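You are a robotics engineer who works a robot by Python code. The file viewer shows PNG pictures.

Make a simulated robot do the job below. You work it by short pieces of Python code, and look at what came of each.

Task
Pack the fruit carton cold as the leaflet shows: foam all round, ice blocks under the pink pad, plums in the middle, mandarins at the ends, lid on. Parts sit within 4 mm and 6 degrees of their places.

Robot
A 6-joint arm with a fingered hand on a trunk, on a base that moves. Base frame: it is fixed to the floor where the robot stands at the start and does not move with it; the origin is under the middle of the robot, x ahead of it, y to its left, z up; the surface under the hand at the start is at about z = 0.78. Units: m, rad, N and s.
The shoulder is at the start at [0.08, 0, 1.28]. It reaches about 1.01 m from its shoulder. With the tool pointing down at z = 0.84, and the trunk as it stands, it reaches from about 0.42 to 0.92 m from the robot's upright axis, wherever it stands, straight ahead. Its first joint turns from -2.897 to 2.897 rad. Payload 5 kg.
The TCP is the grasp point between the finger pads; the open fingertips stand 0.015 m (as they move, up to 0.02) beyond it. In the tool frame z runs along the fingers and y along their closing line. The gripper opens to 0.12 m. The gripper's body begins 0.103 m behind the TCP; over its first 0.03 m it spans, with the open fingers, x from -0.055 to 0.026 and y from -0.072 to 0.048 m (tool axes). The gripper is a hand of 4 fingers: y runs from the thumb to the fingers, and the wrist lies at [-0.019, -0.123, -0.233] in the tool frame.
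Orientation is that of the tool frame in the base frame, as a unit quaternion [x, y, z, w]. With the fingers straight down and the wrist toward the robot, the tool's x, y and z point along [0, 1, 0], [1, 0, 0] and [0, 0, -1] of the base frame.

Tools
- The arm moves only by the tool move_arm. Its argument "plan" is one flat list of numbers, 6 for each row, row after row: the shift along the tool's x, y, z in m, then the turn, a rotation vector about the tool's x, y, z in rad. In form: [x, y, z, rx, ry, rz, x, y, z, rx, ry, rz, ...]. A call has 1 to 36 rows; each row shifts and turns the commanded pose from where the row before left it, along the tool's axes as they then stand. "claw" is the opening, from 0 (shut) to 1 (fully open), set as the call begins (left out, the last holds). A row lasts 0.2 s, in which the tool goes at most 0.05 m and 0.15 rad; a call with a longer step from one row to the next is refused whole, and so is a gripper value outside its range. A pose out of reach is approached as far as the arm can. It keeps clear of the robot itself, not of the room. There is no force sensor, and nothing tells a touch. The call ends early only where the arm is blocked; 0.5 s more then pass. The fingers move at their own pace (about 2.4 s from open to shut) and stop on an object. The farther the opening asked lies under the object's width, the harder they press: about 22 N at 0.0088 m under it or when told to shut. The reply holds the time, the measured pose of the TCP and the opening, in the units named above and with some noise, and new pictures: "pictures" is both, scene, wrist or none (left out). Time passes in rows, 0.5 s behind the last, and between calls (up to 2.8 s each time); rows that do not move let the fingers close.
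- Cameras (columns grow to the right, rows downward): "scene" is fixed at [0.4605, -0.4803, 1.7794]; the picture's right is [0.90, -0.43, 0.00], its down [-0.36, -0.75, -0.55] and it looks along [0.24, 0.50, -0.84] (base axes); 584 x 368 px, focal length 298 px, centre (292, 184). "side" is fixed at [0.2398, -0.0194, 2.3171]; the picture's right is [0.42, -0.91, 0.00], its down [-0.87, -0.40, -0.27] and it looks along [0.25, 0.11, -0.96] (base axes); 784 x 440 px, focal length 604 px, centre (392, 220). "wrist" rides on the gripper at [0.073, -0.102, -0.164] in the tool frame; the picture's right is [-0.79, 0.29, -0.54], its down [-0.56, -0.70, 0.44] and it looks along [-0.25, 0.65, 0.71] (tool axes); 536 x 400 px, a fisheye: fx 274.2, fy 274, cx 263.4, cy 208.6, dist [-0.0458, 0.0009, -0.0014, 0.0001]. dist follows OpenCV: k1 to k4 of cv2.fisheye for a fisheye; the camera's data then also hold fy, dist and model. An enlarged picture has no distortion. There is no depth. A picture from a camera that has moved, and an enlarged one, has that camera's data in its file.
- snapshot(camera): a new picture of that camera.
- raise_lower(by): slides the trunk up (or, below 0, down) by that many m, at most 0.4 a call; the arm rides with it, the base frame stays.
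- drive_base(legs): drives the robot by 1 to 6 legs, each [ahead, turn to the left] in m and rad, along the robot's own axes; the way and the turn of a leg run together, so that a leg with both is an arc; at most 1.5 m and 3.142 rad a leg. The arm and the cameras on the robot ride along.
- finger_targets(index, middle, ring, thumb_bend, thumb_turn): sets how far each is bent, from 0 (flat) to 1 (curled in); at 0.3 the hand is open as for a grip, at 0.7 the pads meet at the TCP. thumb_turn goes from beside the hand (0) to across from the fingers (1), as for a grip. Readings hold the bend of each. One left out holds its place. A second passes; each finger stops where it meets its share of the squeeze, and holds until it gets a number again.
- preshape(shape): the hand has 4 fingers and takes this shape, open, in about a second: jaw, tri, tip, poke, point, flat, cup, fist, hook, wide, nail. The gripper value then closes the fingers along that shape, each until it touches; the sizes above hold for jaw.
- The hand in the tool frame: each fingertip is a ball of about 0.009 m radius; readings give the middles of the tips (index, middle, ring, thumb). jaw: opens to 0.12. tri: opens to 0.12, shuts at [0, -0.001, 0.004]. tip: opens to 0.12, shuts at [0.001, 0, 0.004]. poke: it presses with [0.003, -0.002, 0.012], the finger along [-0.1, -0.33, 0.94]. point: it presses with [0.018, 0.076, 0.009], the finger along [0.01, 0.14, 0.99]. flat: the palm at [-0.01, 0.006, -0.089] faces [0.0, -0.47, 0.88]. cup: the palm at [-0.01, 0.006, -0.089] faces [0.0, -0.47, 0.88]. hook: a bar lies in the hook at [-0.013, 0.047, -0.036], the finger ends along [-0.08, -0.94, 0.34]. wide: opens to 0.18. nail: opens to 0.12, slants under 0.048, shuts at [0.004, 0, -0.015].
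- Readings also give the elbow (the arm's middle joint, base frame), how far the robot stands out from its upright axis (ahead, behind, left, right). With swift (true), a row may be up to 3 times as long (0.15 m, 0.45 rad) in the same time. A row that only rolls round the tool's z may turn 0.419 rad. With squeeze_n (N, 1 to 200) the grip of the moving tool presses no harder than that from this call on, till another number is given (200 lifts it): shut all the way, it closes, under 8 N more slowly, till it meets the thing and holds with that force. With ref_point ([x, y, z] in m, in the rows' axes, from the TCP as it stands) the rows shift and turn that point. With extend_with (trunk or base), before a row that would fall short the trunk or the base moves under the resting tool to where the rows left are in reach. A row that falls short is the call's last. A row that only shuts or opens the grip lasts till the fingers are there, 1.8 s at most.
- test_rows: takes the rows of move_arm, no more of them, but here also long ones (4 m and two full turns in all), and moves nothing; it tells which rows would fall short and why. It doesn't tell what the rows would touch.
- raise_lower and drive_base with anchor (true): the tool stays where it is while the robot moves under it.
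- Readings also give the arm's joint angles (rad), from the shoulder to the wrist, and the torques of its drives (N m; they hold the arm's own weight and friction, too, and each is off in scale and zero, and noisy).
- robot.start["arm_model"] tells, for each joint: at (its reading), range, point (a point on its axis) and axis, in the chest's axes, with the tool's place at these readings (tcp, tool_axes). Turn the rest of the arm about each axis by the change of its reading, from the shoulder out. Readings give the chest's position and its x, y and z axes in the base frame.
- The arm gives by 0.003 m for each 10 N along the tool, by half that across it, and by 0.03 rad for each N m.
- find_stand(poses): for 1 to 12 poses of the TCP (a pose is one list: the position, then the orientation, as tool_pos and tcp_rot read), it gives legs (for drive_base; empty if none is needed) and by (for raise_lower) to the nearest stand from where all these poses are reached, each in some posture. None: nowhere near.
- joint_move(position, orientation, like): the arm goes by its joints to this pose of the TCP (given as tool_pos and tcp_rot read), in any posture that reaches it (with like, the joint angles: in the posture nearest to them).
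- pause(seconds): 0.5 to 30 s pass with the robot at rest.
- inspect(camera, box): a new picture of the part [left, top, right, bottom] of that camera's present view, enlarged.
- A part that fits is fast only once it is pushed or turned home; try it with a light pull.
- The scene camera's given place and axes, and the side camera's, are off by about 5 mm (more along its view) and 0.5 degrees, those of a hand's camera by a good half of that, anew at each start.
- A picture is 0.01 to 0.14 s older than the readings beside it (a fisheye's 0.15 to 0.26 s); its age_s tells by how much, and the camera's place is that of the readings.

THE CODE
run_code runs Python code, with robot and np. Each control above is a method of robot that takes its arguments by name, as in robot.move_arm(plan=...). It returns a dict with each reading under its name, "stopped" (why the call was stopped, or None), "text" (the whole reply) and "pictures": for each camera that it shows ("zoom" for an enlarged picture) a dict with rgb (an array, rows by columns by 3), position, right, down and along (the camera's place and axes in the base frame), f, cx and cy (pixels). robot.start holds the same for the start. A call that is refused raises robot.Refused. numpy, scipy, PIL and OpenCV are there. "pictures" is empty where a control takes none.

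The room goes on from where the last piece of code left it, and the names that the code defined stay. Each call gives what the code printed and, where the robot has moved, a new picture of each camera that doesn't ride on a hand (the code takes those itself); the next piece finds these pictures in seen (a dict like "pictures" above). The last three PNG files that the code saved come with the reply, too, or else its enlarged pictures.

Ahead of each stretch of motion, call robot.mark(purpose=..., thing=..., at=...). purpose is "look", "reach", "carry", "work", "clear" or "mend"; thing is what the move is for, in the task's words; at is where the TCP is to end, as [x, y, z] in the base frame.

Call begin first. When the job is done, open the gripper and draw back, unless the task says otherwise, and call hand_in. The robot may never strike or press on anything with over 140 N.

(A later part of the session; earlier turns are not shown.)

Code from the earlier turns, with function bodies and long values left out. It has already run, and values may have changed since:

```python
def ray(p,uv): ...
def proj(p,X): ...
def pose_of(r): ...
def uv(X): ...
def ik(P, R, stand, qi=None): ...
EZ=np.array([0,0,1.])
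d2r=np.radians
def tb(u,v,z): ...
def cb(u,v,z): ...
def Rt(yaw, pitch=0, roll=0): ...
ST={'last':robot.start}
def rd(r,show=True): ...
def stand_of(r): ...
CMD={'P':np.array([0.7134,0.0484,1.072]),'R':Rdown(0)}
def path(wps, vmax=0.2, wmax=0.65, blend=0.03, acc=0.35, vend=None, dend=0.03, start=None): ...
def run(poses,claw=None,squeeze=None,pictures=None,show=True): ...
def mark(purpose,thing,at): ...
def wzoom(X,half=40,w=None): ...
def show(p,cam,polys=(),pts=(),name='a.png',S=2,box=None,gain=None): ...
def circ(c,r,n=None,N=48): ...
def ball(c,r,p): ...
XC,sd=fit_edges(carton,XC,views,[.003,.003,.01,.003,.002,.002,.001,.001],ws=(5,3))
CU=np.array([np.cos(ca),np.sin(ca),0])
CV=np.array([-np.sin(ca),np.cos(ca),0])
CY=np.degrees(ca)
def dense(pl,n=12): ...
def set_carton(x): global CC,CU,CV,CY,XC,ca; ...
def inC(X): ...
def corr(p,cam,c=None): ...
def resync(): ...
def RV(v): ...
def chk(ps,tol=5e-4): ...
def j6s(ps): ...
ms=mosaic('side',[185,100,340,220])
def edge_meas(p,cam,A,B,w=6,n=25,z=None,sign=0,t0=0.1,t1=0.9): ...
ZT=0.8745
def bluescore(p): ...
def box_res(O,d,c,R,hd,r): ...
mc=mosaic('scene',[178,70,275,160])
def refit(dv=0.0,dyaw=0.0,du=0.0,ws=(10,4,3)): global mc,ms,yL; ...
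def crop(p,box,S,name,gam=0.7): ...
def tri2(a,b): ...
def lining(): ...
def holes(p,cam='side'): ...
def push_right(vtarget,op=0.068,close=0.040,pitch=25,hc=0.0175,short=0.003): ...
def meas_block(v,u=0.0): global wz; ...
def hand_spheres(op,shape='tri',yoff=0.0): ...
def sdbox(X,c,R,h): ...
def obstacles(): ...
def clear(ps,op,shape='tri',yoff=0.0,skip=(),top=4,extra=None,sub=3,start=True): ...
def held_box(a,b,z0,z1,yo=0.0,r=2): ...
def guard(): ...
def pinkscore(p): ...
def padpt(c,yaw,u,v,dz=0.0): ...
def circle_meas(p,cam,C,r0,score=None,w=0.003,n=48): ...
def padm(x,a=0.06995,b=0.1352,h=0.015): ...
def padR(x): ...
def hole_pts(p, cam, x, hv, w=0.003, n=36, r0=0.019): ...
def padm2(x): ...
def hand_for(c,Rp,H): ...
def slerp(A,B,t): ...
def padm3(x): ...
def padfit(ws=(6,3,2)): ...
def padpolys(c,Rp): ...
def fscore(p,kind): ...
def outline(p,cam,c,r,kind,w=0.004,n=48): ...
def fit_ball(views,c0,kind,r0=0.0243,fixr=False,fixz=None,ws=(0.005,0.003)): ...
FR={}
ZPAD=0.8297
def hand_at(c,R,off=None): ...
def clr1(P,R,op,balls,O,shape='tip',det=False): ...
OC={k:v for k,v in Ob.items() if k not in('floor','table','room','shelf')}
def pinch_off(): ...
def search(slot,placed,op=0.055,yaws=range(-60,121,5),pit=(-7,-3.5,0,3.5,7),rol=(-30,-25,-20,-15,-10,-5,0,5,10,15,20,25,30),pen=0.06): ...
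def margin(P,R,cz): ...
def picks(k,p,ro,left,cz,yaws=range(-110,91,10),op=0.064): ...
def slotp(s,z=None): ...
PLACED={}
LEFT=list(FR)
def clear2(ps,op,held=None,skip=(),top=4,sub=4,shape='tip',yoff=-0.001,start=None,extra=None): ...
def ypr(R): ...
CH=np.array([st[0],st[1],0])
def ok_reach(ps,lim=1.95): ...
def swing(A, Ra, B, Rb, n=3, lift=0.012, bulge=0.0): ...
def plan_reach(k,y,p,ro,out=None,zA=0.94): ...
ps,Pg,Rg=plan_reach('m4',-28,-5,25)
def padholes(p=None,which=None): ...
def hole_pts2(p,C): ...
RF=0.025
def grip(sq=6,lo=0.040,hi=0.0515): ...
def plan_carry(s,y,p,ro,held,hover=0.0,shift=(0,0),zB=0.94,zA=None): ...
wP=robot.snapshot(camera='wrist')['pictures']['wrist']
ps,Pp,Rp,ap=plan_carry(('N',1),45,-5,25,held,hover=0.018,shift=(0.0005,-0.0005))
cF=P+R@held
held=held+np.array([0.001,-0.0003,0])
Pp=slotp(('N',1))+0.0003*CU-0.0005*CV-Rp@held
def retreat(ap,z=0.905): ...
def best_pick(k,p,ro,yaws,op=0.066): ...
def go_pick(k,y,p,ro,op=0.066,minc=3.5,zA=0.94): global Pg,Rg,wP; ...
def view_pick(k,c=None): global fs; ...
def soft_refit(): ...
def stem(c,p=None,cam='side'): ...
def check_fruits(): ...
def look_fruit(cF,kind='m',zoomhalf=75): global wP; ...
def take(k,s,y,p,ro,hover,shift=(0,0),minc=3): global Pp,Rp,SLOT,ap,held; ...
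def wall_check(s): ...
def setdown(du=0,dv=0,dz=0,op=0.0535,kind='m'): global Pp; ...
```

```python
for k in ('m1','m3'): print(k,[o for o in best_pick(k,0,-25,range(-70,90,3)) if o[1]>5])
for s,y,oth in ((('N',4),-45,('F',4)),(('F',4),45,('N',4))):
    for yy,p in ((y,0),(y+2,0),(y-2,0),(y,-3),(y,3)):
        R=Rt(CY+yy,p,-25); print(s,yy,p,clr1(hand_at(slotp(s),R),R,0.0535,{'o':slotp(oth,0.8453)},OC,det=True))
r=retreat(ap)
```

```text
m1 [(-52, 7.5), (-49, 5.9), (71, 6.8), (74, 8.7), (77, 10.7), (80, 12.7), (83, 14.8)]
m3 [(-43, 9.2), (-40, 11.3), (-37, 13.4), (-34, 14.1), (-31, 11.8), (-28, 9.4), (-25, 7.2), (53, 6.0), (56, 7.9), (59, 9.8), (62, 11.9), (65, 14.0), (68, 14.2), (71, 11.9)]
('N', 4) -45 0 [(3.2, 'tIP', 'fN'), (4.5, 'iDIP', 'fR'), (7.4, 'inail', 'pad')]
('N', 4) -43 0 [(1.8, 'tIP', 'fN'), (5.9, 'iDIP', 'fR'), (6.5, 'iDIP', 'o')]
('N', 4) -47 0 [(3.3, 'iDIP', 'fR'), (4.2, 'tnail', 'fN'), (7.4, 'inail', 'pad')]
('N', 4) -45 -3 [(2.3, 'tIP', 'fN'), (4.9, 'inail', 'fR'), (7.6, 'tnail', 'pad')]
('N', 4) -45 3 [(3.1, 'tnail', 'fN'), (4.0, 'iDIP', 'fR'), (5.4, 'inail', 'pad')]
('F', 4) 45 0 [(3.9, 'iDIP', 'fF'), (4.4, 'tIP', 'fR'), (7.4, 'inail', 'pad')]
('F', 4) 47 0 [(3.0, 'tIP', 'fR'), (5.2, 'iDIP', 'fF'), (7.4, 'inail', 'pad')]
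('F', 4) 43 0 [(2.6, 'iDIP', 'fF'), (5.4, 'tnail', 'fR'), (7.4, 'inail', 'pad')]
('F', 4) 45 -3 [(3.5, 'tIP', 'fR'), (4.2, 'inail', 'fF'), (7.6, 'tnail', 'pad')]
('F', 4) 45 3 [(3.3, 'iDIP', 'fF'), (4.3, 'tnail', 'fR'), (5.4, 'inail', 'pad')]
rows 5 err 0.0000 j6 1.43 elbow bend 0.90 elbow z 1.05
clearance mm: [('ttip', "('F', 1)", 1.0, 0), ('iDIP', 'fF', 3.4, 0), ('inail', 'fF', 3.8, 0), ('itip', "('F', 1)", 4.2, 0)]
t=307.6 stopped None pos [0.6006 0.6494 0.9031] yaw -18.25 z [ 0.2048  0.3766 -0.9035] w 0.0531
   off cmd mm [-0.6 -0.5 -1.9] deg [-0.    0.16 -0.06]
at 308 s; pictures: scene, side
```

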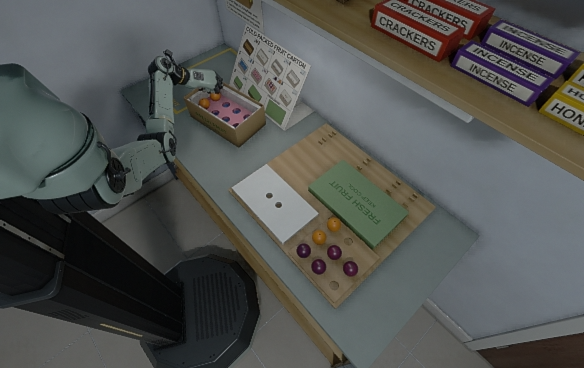

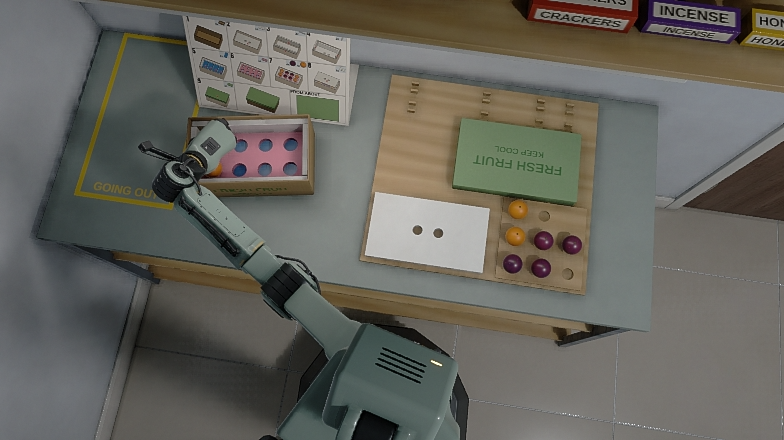

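```python
go_pick('m3',-35,0,-25)
refit(); check_fruits(); crop(ms,(50,60,880,600),1.3,'b.png',0.8)
```

```text
bulge 0.1
rows 24 err 0.0000 j6 1.94 elbow bend 1.11 elbow z 0.92
clearance mm: [('itip', 'm3', 8.1, 23), ('ttip', 'm3', 8.2, 23), ('inail', 'board', 9.0, 23), ('mDIP', 'm3', 10.5, 23), ('tnail', 'board', 11.3, 23)]
t=312.9 stopped None pos [ 0.7216 -0.1426  0.8237] yaw -34.77 z [-0.2434 -0.3435 -0.9071] w 0.0643
   off cmd mm [-1.1  1.   0.3] deg [0.23 0.15 0.23]
fruit in tool mm [0.4 0.6 7.9]
by wrist, in tool mm [-1.4  0.7  8.7] 0.14 38
si:oF(n37 0.1/0.6) si:oL(n40 1.2/0.3) si:bN(n40 0.4/0.3) si:vNL(n40 0.7/0.6) si:vFR(n39 -0.1/0.2) si:bR(n40 0.8/0.2) si:iN(n40 -0.6/0.3) sc:oL(n38 -0.2/0.1) sc:bN(n40 0.3/0.1) sc:vNL(n40 -0.4/0.0)
carton moved mm [-0. -0.] deg 0.00
('N', 1) [0.2 0.1] res 0.27 n 87 stem [-3.7  2.6]
('F', 1) [0.3 0. ] res 0.21 n 96 stem [3.3 1.5]
at 313 s; pictures: scene, side, c.png, a.png, b.png
```

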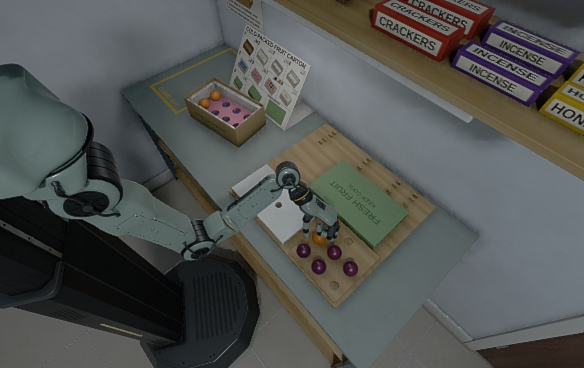

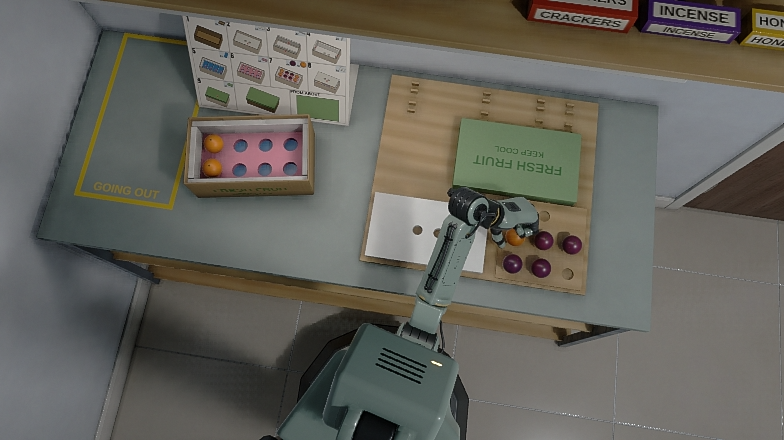

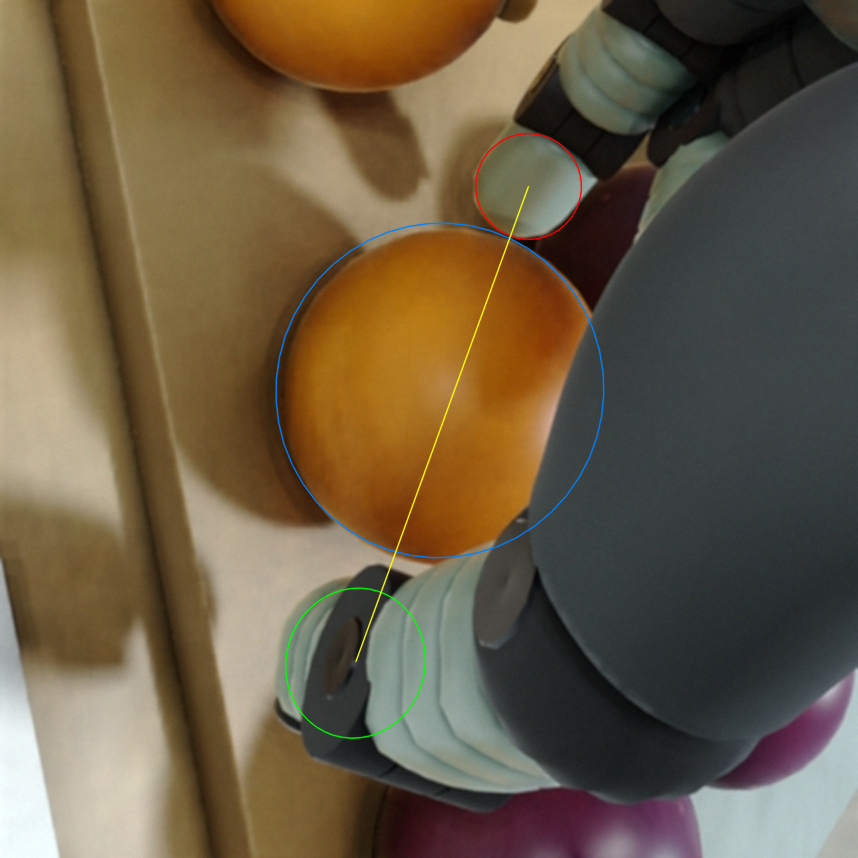

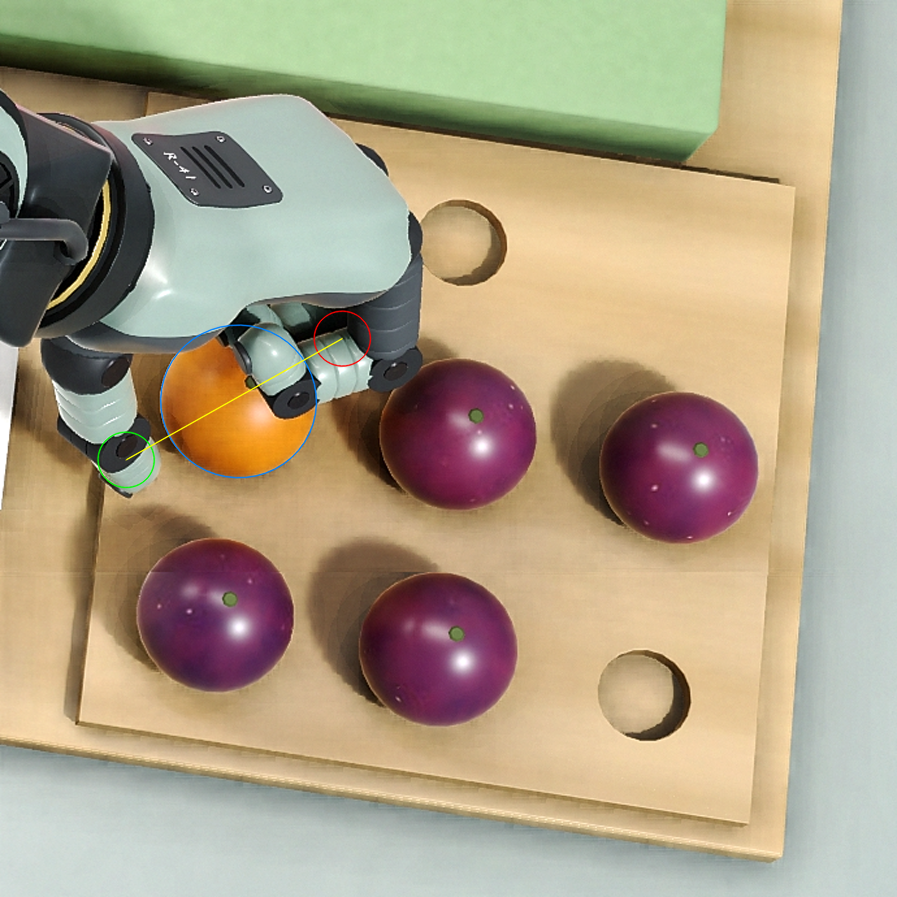

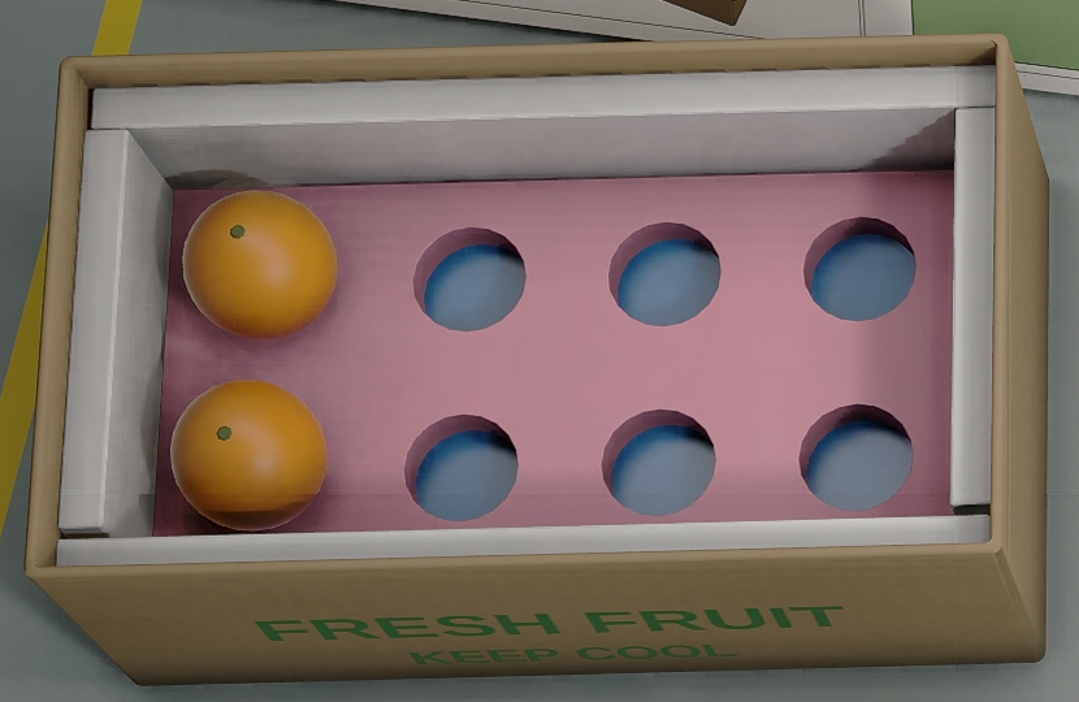

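```python
def take(k,s,y,p,ro,hover,shift=(0,0),minc=3,seen=None,fix=None):
    global held,Pp,Rp,ap,SLOT
    P,R=pose_of(ST['last']); held=(R.T@(FR[k]-P) if seen is None else np.array(seen)/1000)+np.array([0,-0.0007,0])
    keep=CMD['P'].copy()
    if fix is not None: fix=np.array(fix)/1000; held=held-fix; CMD['P']=keep+R@fix
    if k in LEFT: LEFT.remove(k)
    Pgr=CMD['P'].copy()
    try:
        ps,Pp,Rp,ap=plan_carry(s,y,p,ro,held,hover=hover,shift=shift); SLOT=s
        chk(ps); assert clear2(ps,0.047,held=held,top=4,yoff=-0.003,skip=(('fruit','pad'),('fruit','board')))>minc
        clear2([(Pp,Rp)],0.053,top=4,start=(Pp+0.018*ap,Rp))
    finally: CMD['P']=keep
    rows=[(Pgr,CMD['R'])]*(2 if fix is not None else 1)
    r=run(rows,claw=0.0,squeeze=6); n=0
    while r['gripper_width']>0.0500 and n<2: r=run(rows[:1]); n+=1
    print(r['fingertips']); assert 0.038<r['gripper_width']<0.0505
    mark('carry','mandarin' if k[0]=='m' else 'plum',Pp)
    r=run(ps,pictures='wrist'); assert not r['stopped']; print(r['fingertips'])
    P,R=pose_of(r); cF=P+R@held; print('fruit at',np.round(inC(cF),1),'aim',np.round(inC(CMD['P']+Rp@held),1)); look_fruit(cF,k[0])
take('m3',('N',4),-45.5,0,-25,0.015,shift=(0.0005,0.0005),seen=(-0.8,0.6,8.4),fix=(-0.8,0,1.2))
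wall_check(('N',4))
```

```text
bulge 0.13
rows 24 err 0.0040 j6 2.01 elbow bend 0.77 elbow z 0.92
Traceback (most recent call last):
  File "code193", line 20, in <module>
    take('m3',('N',4),-45.5,0,-25,0.015,shift=(0.0005,0.0005),seen=(-0.8,0.6,8.4),fix=(-0.8,0,1.2))
    ~~~~^^^^^^^^^^^^^^^^^^^^^^^^^^^^^^^^^^^^^^^^^^^^^^^^^^^^^^^^^^^^^^^^^^^^^^^^^^^^^^^^^^^^^^^^^^^
  File "code193", line 10, in take
    chk(ps); assert clear2(ps,0.047,held=held,top=4,yoff=-0.003,skip=(('fruit','pad'),('fruit','board')))>minc
    ~~~^^^^
  File "code109", line 11, in chk
    assert worst<tol and j6<1.995, 'out of reach'
           ^^^^^^^^^^^^^^^^^^^^^^
AssertionError: out of reach
at 313 s; pictures: none, as the robot has not moved
```

```python
def swing(A,Ra,B,Rb,n=3,lift=0.012,bulge=0.0,relief=(0,0,0)):
    ya,yb=ypr(Ra),ypr(Rb); W=[]; m=(A+B)/2-CH; m[2]=0; m/=np.linalg.norm(m)
    for t in np.arange(1,n+1)/(n+1):
        W.append((A+(B-A)*t+np.sin(np.pi*t)*(lift*EZ+bulge*m),Rt(*(ya+(yb-ya)*t+np.sin(np.pi*t)**0.5*np.array(relief)))))
    return W
OPTS=sorted([(b,rl) for b in (0,0.03,0.06,0.09) for rl in ((0,0,0),(0,8,0),(0,0,8),(0,0,-8),(0,8,8),(0,8,-8),(0,15,0),(0,0,16),(0,0,-16),(0,12,14),(0,12,-14))],key=lambda o:o[0]/0.03+np.linalg.norm(o[1])/6)
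def plan_carry(s,y,p,ro,held,hover=0.0,shift=(0,0),zB=0.94,zA=None):
    Rp=Rt(CY+y,p,ro); c=slotp(s)+shift[0]*CU+shift[1]*CV; Pp=c-Rp@held; P,R=CMD['P'],CMD['R']
    ap=(EZ-Rp[:,2])/2; ap/=ap[2]; B=Pp+ap*(zB-Pp[2]); A=P.copy(); A[2]=zA or 0.905
    for bulge,rl in OPTS:
        ps=path([(A,R)]+swing(A,R,B+0.008*EZ,Rp,bulge=bulge,lift=0.02,relief=rl)+[(B+0.008*EZ,Rp),(Pp+ap*hover,Rp)],vmax=0.225,wmax=0.7,blend=0.025,acc=0.3,vend=0.045,dend=0.02)
        if ok_reach(ps,1.96): break
    print('bulge',bulge,rl); return ps,Pp,Rp,ap
def plan_reach(k,y,p,ro,out=None,zA=0.94):
    Rg=Rt(y,p,ro); Pg=hand_at(FR[k],Rg); P,R=CMD['P'],CMD['R']
    d=-R[:,2] if out is None else out/np.linalg.norm(out)
    A=P+d*(zA-P[2])/d[2]; ap=(EZ-Rg[:,2])/2; B=Pg+ap*0.08/ap[2]
    for bulge,rl in OPTS:
        ps=path([(A,R)]+swing(A,R,B,Rg,bulge=bulge,relief=rl)+[(B,Rg),(Pg,Rg)],vmax=0.235,wmax=0.7,blend=0.025,acc=0.35,vend=0.06,dend=0.02)
        if ok_reach(ps,1.96): break
    print('bulge',bulge,rl); return ps,Pg,Rg
ps,_,_,_=plan_carry(('N',4),-45.5,0,-25,np.array([0,0,0.0072]),hover=0.015); print(np.round(j6s(ps),2)); print(np.round([uv(p[0]) for p in ps[::2]],3)); print(LEFT,CMD['P'],Pg)
```

```text
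bulge 0.09 (0, 12, -14)
[-1.68 -1.72 -1.79 -1.89 -1.96 -2.01 -2.01 -2.01 -2.01 -2.01 -2.01 -2.01 -2.01 -2.01 -2.01 -2.01 -2.01 -2.01 -1.96 -1.94 -1.92 -1.91 -1.9 ]
[[ 0.655 -0.337  0.83 ]
 [ 0.655 -0.337  0.88 ]
 [ 0.689 -0.276  0.914]
 [ 0.731 -0.198  0.927]
 [ 0.762 -0.115  0.937]
 [ 0.789 -0.03   0.945]
 [ 0.791  0.06   0.949]
 [ 0.785  0.149  0.951]
 [ 0.763  0.235  0.949]
 [ 0.746  0.279  0.913]
 [ 0.742  0.274  0.883]
 [ 0.74   0.271  0.868]]
['m1', 'p1', 'p2', 'p3', 'p4'] [ 0.7227 -0.1436  0.8234] [ 0.7227 -0.1436  0.8234]
at 313 s; pictures: none, as the robot has not moved
```

```python
for v in (-0.2,0.0,0.2):
  for u in (0.70,0.77):
    P=tb(u,v,0.94); print('u',u,'v',v)
    for cz in (1.319,1.37):
        print('  ',cz,[(p,ro,(margin(P,Rt(-26,p,ro),cz) or [None])[0]) for p,ro in ((0,-25),(0,-15),(0,-5),(0,5),(10,-25),(-10,-25),(10,-10))])
R=Rt(CY-45.5,0,-25); P=hand_at(slotp(('N',4)),R)
for cz in (1.319,1.35,1.37,1.39): print(cz,margin(P,R,cz),margin(P+0.09*(EZ-R[:,2])/2,R,cz))
```

```text
u 0.7 v -0.2
   1.319 [(0, -25, -1.98), (0, -15, -1.96), (0, -5, -1.93), (0, 5, -1.87), (10, -25, None), (-10, -25, -1.84), (10, -10, None)]
   1.37 [(0, -25, -1.88), (0, -15, -1.85), (0, -5, -1.79), (0, 5, -1.71), (10, -25, -2.0), (-10, -25, -1.75), (10, -10, -1.97)]
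u 0.77 v -0.2
   1.319 [(0, -25, -1.9), (0, -15, -1.89), (0, -5, -1.85), (0, 5, -1.8), (10, -25, None), (-10, -25, -1.78), (10, -10, -2.01)]
   1.37 [(0, -25, -1.81), (0, -15, -1.78), (0, -5, -1.73), (0, 5, -1.66), (10, -25, -1.92), (-10, -25, -1.7), (10, -10, -1.89)]
u 0.7 v 0.0
   1.319 [(0, -25, None), (0, -15, None), (0, -5, None), (0, 5, -1.99), (10, -25, None), (-10, -25, None), (10, -10, None)]
   1.37 [(0, -25, None), (0, -15, None), (0, -5, -1.96), (0, 5, -1.86), (10, -25, None), (-10, -25, -2.01), (10, -10, None)]
u 0.77 v 0.0
   1.319 [(0, -25, None), (0, -15, None), (0, -5, -1.98), (0, 5, -1.9), (10, -25, None), (-10, -25, -1.98), (10, -10, None)]
   1.37 [(0, -25, -1.98), (0, -15, -1.94), (0, -5, -1.87), (0, 5, -1.78), (10, -25, None), (-10, -25, -1.91), (10, -10, -2.0)]
u 0.7 v 0.2
   1.319 [(0, -25, None), (0, -15, None), (0, -5, None), (0, 5, None), (10, -25, None), (-10, -25, None), (10, -10, None)]
   1.37 [(0, -25, None), (0, -15, None), (0, -5, None), (0, 5, -1.94), (10, -25, None), (-10, -25, None), (10, -10, None)]
u 0.77 v 0.2
   1.319 [(0, -25, None), (0, -15, None), (0, -5, -2.0), (0, 5, -1.92), (10, -25, None), (-10, -25, None), (10, -10, None)]
   1.37 [(0, -25, -1.98), (0, -15, -1.96), (0, -5, -1.91), (0, 5, -1.83), (10, -25, None), (-10, -25, -1.95), (10, -10, -1.99)]
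1.319 (-1.88, 0.76, 1.14) (-1.99, 0.82, 1.03)
1.35 (-1.8, 0.64, 1.22) (-1.93, 0.75, 1.09)
1.37 (-1.73, 0.53, 1.28) (-1.89, 0.69, 1.14)
1.39 (-1.63, 0.32, 1.36) (-1.84, 0.61, 1.18)
at 313 s; pictures: none, as the robot has not moved
```

```python
OPTS=sorted([(b,rl) for b in (0,0.03,0.06,0.09,0.12) for rl in ((0,0,0),(0,-8,0),(0,0,8),(0,-8,8),(0,-14,0),(0,0,16),(0,-12,14))],key=lambda o:o[0]/0.03+np.linalg.norm(o[1])/6)
DZ=[0.0]
def ok_reach(ps,lim=1.95):
    st_=list(stand_of(ST['last'])); st_[3]+=DZ[0]; q=np.array(ST['last']['joint angles'])
    for P,R in ps:
        q,e,el,wr=ik(P,R,st_,q)
        if e>3e-4 or abs(q[5])>lim or q[3]<0.35: return False
    return True
keep=CMD['P'].copy(); DZ[0]=0.045; CMD['P']=keep+0.045*EZ
try:
    ps,_,_,_=plan_carry(('N',4),-45.5,0,-25,np.array([0,0,0.0072]),hover=0.015); print(ok_reach(ps,1.96)); print(np.round([uv(p[0]) for p in ps[::2]],3))
finally: CMD['P']=keep; DZ[0]=0
for k,y,p,ro in (('m1',78,0,-25),('p1',60,-2,-8),('p2',50,-2,7),('p3',40,-2,-8),('p4',40,-2,7)):
    R=Rt(y,p,ro); P=hand_at(FR[k],R); print(k,margin(P,R,1.364),margin(P+0.085*EZ,R,1.364))
```

```text
bulge 0.12 (0, 0, 0)
True
[[ 0.655 -0.337  0.875]
 [ 0.67  -0.316  0.908]
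 [ 0.716 -0.247  0.919]
 [ 0.763 -0.174  0.93 ]
 [ 0.795 -0.093  0.939]
 [ 0.82  -0.01   0.947]
 [ 0.815  0.077  0.95 ]
 [ 0.799  0.163  0.951]
 [ 0.766  0.244  0.949]
 [ 0.745  0.278  0.911]
 [ 0.742  0.274  0.882]
 [ 0.74   0.271  0.868]]
m1 (-1.59, 1.61, -1.81) (-1.76, 1.78, -1.66)
p1 (-1.73, 1.52, -1.53) (-1.9, 1.69, -1.38)
p2 (-1.74, 1.06, -1.42) (-1.91, 1.27, -1.27)
p3 (-1.62, 1.98, -1.21) (-1.83, 2.15, -1.05)
p4 (-1.82, 1.6, -1.19) (-1.99, 1.77, -1.03)
at 313 s; pictures: none, as the robot has not moved
```

```python
P,R=pose_of(ST['last']); fix=np.array([-0.8,0,1.2])/1000; held=np.array([-0.8,0.6-0.7,8.4])/1000-fix
Pgr=CMD['P']+R@fix; Rk=CMD['R'].copy()
r=run([(Pgr,Rk)]*2,claw=0.0,squeeze=6); n=0
while r['gripper_width']>0.0500 and n<2: r=run([(Pgr,Rk)]); n+=1
print(r['fingertips']); assert 0.038<r['gripper_width']<0.0505
LEFT.remove('m3')
mark('carry','mandarin',slotp(('N',4)))
r=rd(robot.raise_lower(by=0.045)); print(r['chest position'],r['gripper_width'])
CMD['P'],CMD['R']=pose_of(r); resync(); st=stand_of(ST['last'])
SLOT=('N',4); ps,Pp,Rp,ap=plan_carry(SLOT,-45.5,0,-25,held,hover=0.015,shift=(0.0005,0.0005))
chk(ps); assert clear2(ps,0.047,held=held,top=4,yoff=-0.003,skip=(('fruit','pad'),('fruit','board')))>3
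assert r['gripper_width']>0.038
r=run(ps,pictures='wrist'); assert not r['stopped']; print(r['fingertips'],r['chest position'])
P,R=pose_of(r); cF=P+R@held; print('fruit at',np.round(inC(cF),1),'aim',np.round(inC(CMD['P']+Rp@held),1)); look_fruit(cF,'m'); wall_check(SLOT)
```

```text
t=313.8 stopped None pos [ 0.7192 -0.1438  0.8228] yaw -34.75 z [-0.2424 -0.3452 -0.9067] w 0.0478
   off cmd mm [-2.8  0.8  0.2] deg [0.13 0.1  0.25]
[[0.0001, 0.0317, 0.0051], [-0.012, -0.0055, -0.0559], [-0.0326, -0.0087, -0.067], [-0.0002, -0.0357, 0.0037]]
Traceback (most recent call last):
  File "code197", line 6, in <module>
    LEFT.remove('m3')
    ~~~~~~~~~~~^^^^^^
ValueError: list.remove(x): x not in list
at 314 s; pictures: scene, side
```

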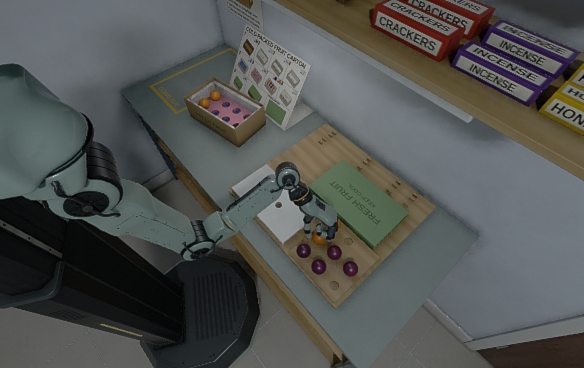

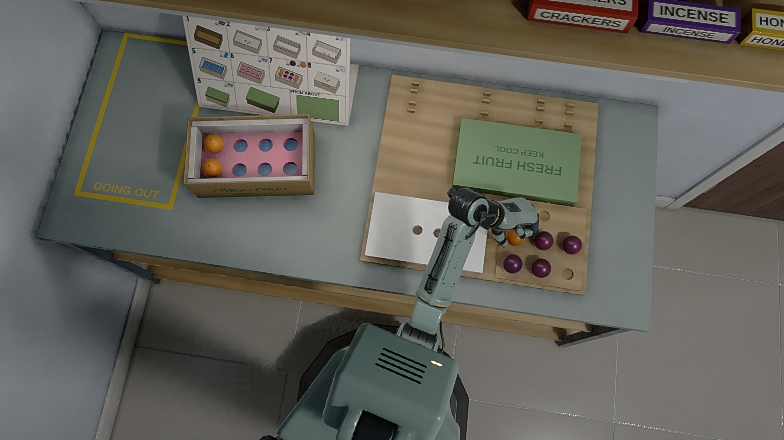

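```python
mark('carry','mandarin',slotp(('N',4)))
r=rd(robot.raise_lower(by=0.045)); print(r['chest position'],r['gripper_width'],r['fingertips'])
CMD['P'],CMD['R']=pose_of(r); resync(); st=stand_of(ST['last'])
wP=robot.snapshot(camera='wrist')['pictures']['wrist']; P,R=pose_of(ST['last']); view_pick('m3',P+R@held)
SLOT=('N',4); ps,Pp,Rp,ap=plan_carry(SLOT,-45.5,0,-25,held,hover=0.015,shift=(0.0005,0.0005))
chk(ps); assert clear2(ps,0.047,held=held,top=4,yoff=-0.003,skip=(('fruit','pad'),('fruit','board')))>3
assert r['gripper_width']>0.038
r=run(ps,pictures='wrist'); assert not r['stopped']; print(r['fingertips'],r['chest position'])
P,R=pose_of(r); cF=P+R@held; print('fruit at',np.round(inC(cF),1),'aim',np.round(inC(CMD['P']+Rp@held),1)); look_fruit(cF,'m'); wall_check(SLOT)
```

```text
t=314.9 stopped None pos [ 0.7209 -0.1445  0.8677] yaw -35.27 z [-0.245  -0.3424 -0.907 ] w 0.0457
[0.1678, -0.0176, 1.3659] 0.0457 [[0.0009, 0.0288, 0.004], [-0.0108, -0.0039, -0.0671], [-0.0332, -0.007, -0.0751], [-0.0011, -0.0338, 0.0028]]
24 true - mine mm [-1.   0.3  0. ] deg [-0.25  0.01  0.16]
by wrist, in tool mm [-1.   0.6  7.7] 0.16 30
bulge 0.12 (0, 0, 0)
rows 23 err 0.0000 j6 1.95 elbow bend 0.57 elbow z 0.97
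clearance mm: [('tnail', 'fN', 7.2, 22), ('ttip', 'fN', 7.7, 22), ('tIP', 'fN', 9.4, 22), ('iDIP', 'fR', 11.0, 22)]
t=320.2 stopped None pos [0.6369 0.4649 0.8675] yaw -18.68 z [-0.1358 -0.4003 -0.9062] w 0.0452
   off cmd mm [-0.9  0.  -0.3] deg [0.   0.03 0.01]
[[0.0009, 0.0288, 0.004], [-0.0109, -0.0026, -0.0693], [-0.0326, -0.0045, -0.0779], [-0.0001, -0.034, 0.0029]] [0.1677, -0.0172, 1.3659]
fruit at [-31.9 -94.9 861. ] aim [-31.1 -95.4 861.3]
si:oF(n33 0.7/0.4) si:oL(n30 2.2/0.2) si:bN(n23 0.6/0.2) si:vNL(n40 0.4/0.1) si:vFR(n38 0.6/0.1) si:bR(n40 1.7/0.2) si:iN(n28 -0.4/0.4) sc:oL(n19 1.0/1.3) sc:bN(n40 0.4/0.1) sc:vNL(n17 -1.1/0.9)
carton moved mm [0.07 0.39] deg -0.04
  by wrist [-32.7 -95.9 861. ] res 0.26 n 30
  by side [-30.8 -92.7 861. ] res 0.36 n 33
  wall u seen minus model: 1.3 +- 1.8
  wall v seen minus model: -0.0 +- 3.7
at 320 s; pictures: scene, side, c.png, a.png, b.png
```

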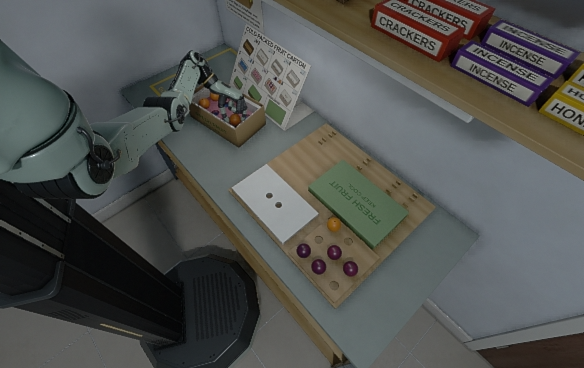

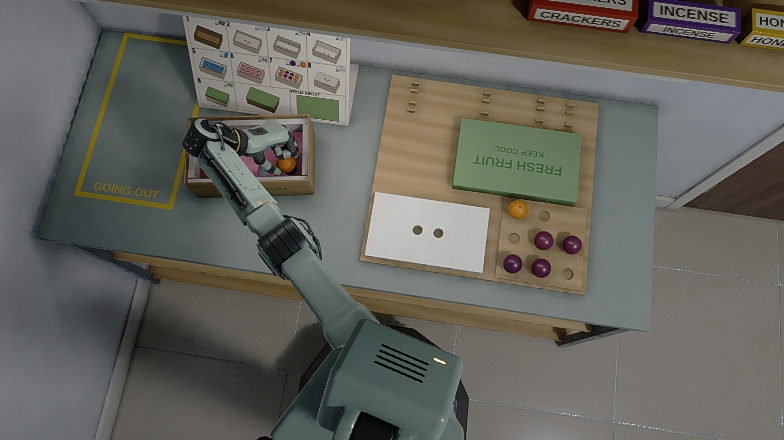

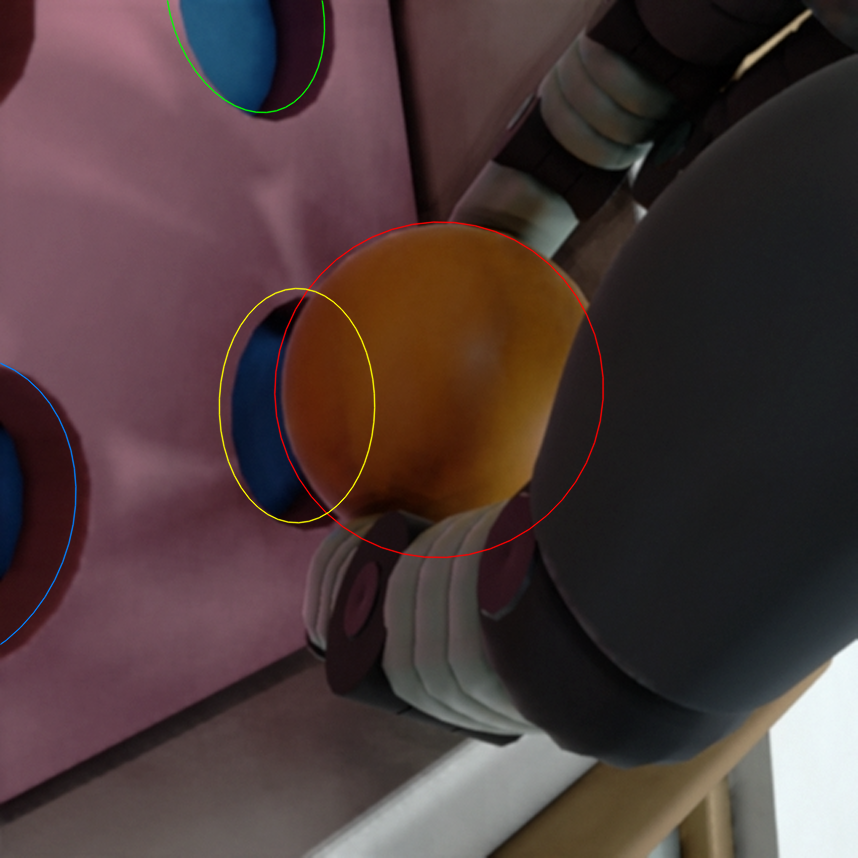

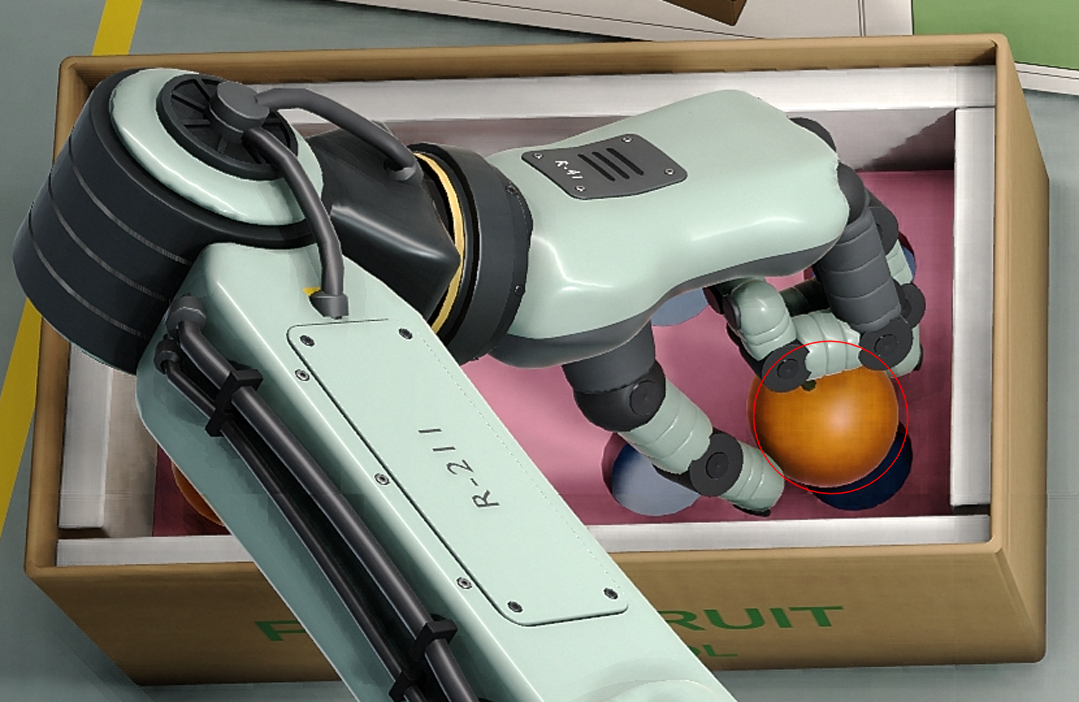

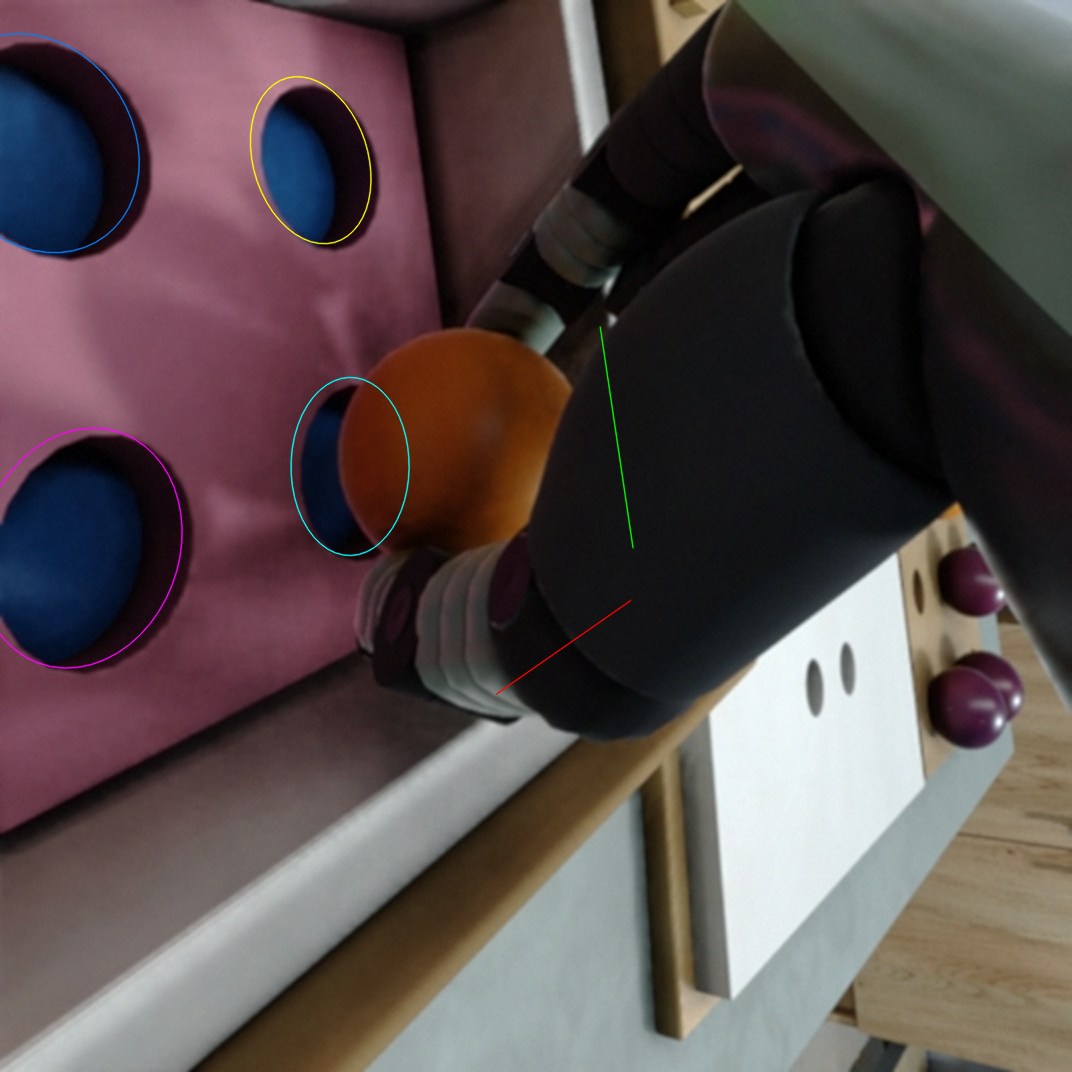

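```python
setdown(-0.6,-2.9,0.0)
for k in ('m1',): print(k,[(y,margin(hand_at(FR[k],Rt(y,0,-25)),Rt(y,0,-25),1.366)) for y in (70,80,90)],best_pick(k,0,-25,range(68,96,3)))
```

```text
t=321.3 stopped None pos [0.6369 0.4595 0.8536] yaw -18.68 z [-0.1362 -0.4028 -0.9051] w 0.0452
   off cmd mm [-0.6  0.7  0.8] deg [-0.16  0.05  0.02]
fruit at [-34.3 -99.8 847.1]
t=322.8 stopped None pos [0.6369 0.4596 0.854 ] yaw -18.68 z [-0.1358 -0.4003 -0.9062] w 0.0529
   off cmd mm [-0.6  0.8  1.2] deg [0.   0.03 0.01]
[[0.0, 0.0351, 0.0048], [-0.0107, -0.004, -0.0575], [-0.0333, -0.0071, -0.0686], [0.0002, -0.0366, 0.0026]]
si:oF(n31 -0.1/0.9) si:oL(n40 2.3/0.2) si:bN(n24 0.7/0.4) si:vNL(n40 0.0/0.1) si:vFR(n39 0.3/0.1) si:bR(n40 1.6/0.3) si:iN(n28 -0.3/0.5) sc:oL(n8 0.9/0.6) sc:bN(n40 0.5/0.2) sc:vNL(n15 2.2/0.7)
carton moved mm [0.15 0.35] deg -0.14
  by wrist [ -34.9 -101.4  845.3] res 0.14 n 35
  by side [-34.8 -97.8 845.3] res 0.44 n 36
m1 [(70, (-1.5, 1.67, -1.68)), (80, (-1.6, 1.59, -1.84)), (90, (-1.7, 1.5, -2.0))] [(68, 5.0), (71, 6.8), (74, 8.7), (77, 10.7), (80, 12.7), (83, 14.8)]
at 323 s; pictures: scene, side, c.png, a.png
```

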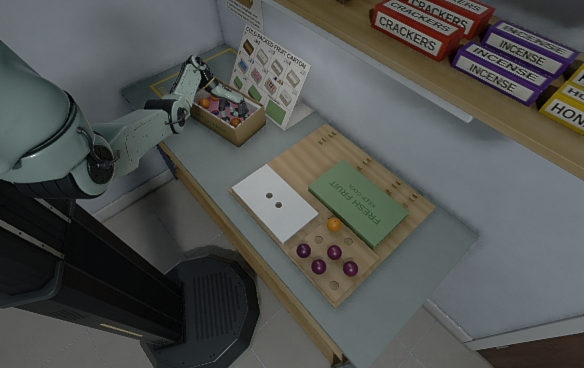

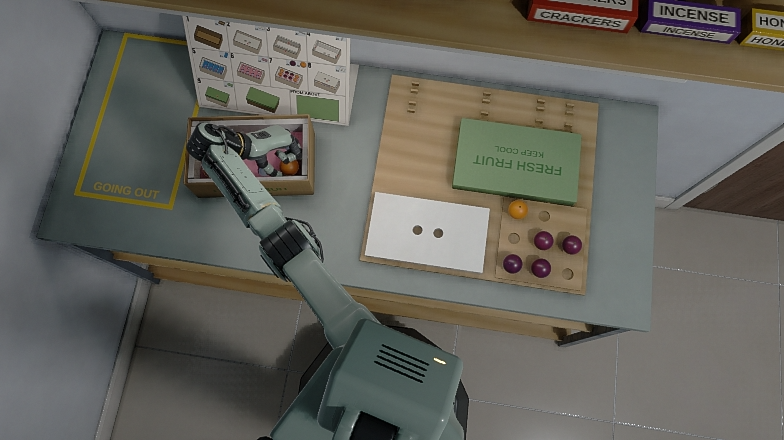

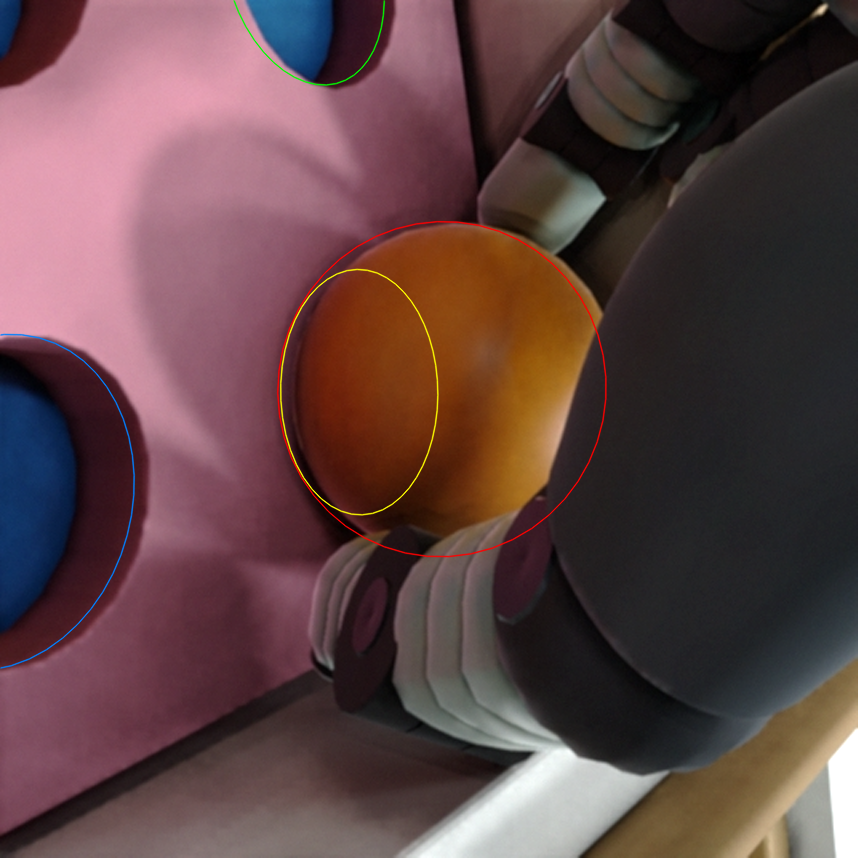

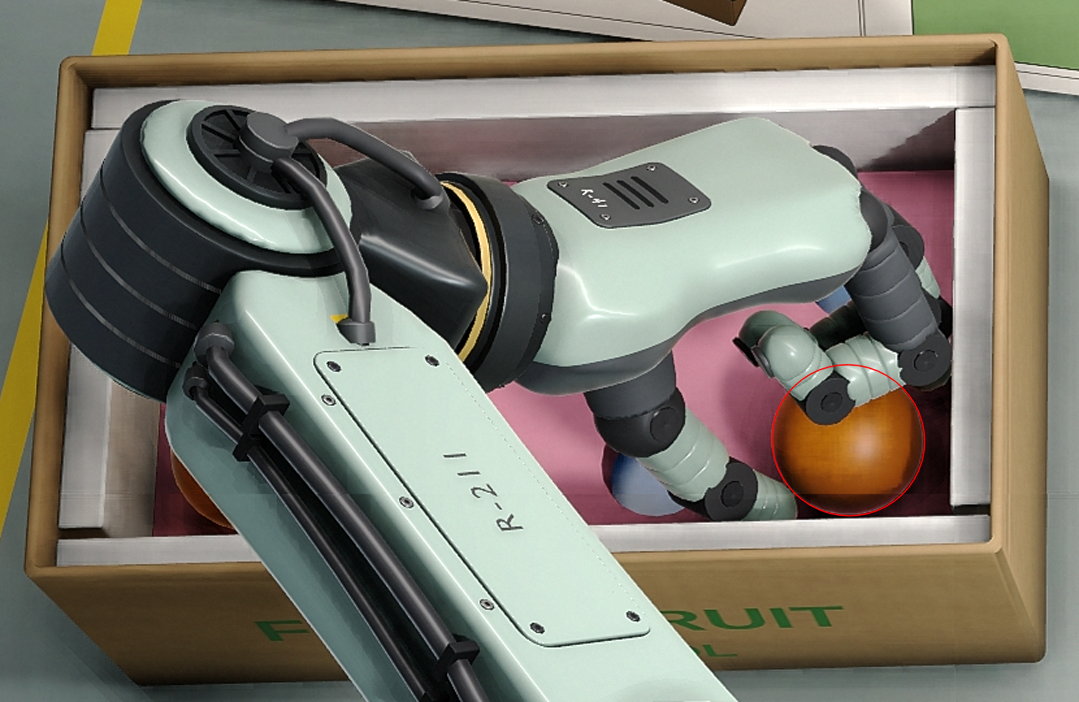

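```python
r=retreat(ap)
go_pick('m1',80,0,-25)
refit(); check_fruits(); crop(ms,(50,60,880,600),1.3,'b.png',0.8)
```

```text
rows 5 err 0.0000 j6 1.85 elbow bend 0.58 elbow z 1.15
clearance mm: [('ttip', "('N', 4)", 1.7, 0), ('iDIP', 'fR', 2.9, 0), ('itip', "('N', 4)", 2.9, 0), ('tnail', 'fN', 3.0, 0)]
t=324.2 stopped None pos [0.6406 0.4702 0.9054] yaw -18.68 z [-0.1358 -0.4003 -0.9062] w 0.0532
   off cmd mm [-0.6  0.4  0.4] deg [0.   0.03 0.01]
bulge 0 (0, 0, 0)
rows 20 err 0.0000 j6 1.95 elbow bend 0.70 elbow z 0.96
clearance mm: [('itip', 'm1', 8.1, 19), ('ttip', 'm1', 8.2, 19), ('mDIP', 'm1', 10.5, 19), ('inail', 'board', 10.8, 19), ('tnail', 'board', 11.2, 19)]
t=328.9 stopped None pos [ 0.7869 -0.1237  0.8242] yaw 79.87 z [ 0.4168 -0.0761 -0.9058] w 0.0642
   off cmd mm [-0.2 -0.1  0.8] deg [-0.11 -0.05 -0.13]
fruit in tool mm [ 0.7 -0.8  8.3]
by wrist, in tool mm [0.5 1.  8.4] 0.62 39
si:oF(n37 0.1/0.6) si:oL(n40 1.2/0.3) si:bN(n40 0.4/0.3) si:vNL(n39 0.7/0.6) si:vFR(n38 -0.1/0.1) si:bR(n40 0.8/0.2) si:iN(n40 -0.6/0.3) sc:oL(n39 -0.2/0.1) sc:bN(n40 0.3/0.1) sc:vNL(n40 -0.4/0.0)
carton moved mm [-0.  0.] deg 0.00
('N', 1) [0.2 0.1] res 0.24 n 87 stem [-3.7  2.6]
('F', 1) [0.3 0.1] res 0.25 n 96 stem [3.3 1.4]
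('N', 4) [0.2 0.2] res 0.24 n 74 stem [-3.3  0.2]
at 329 s; pictures: scene, side, c.png, a.png, b.png
```

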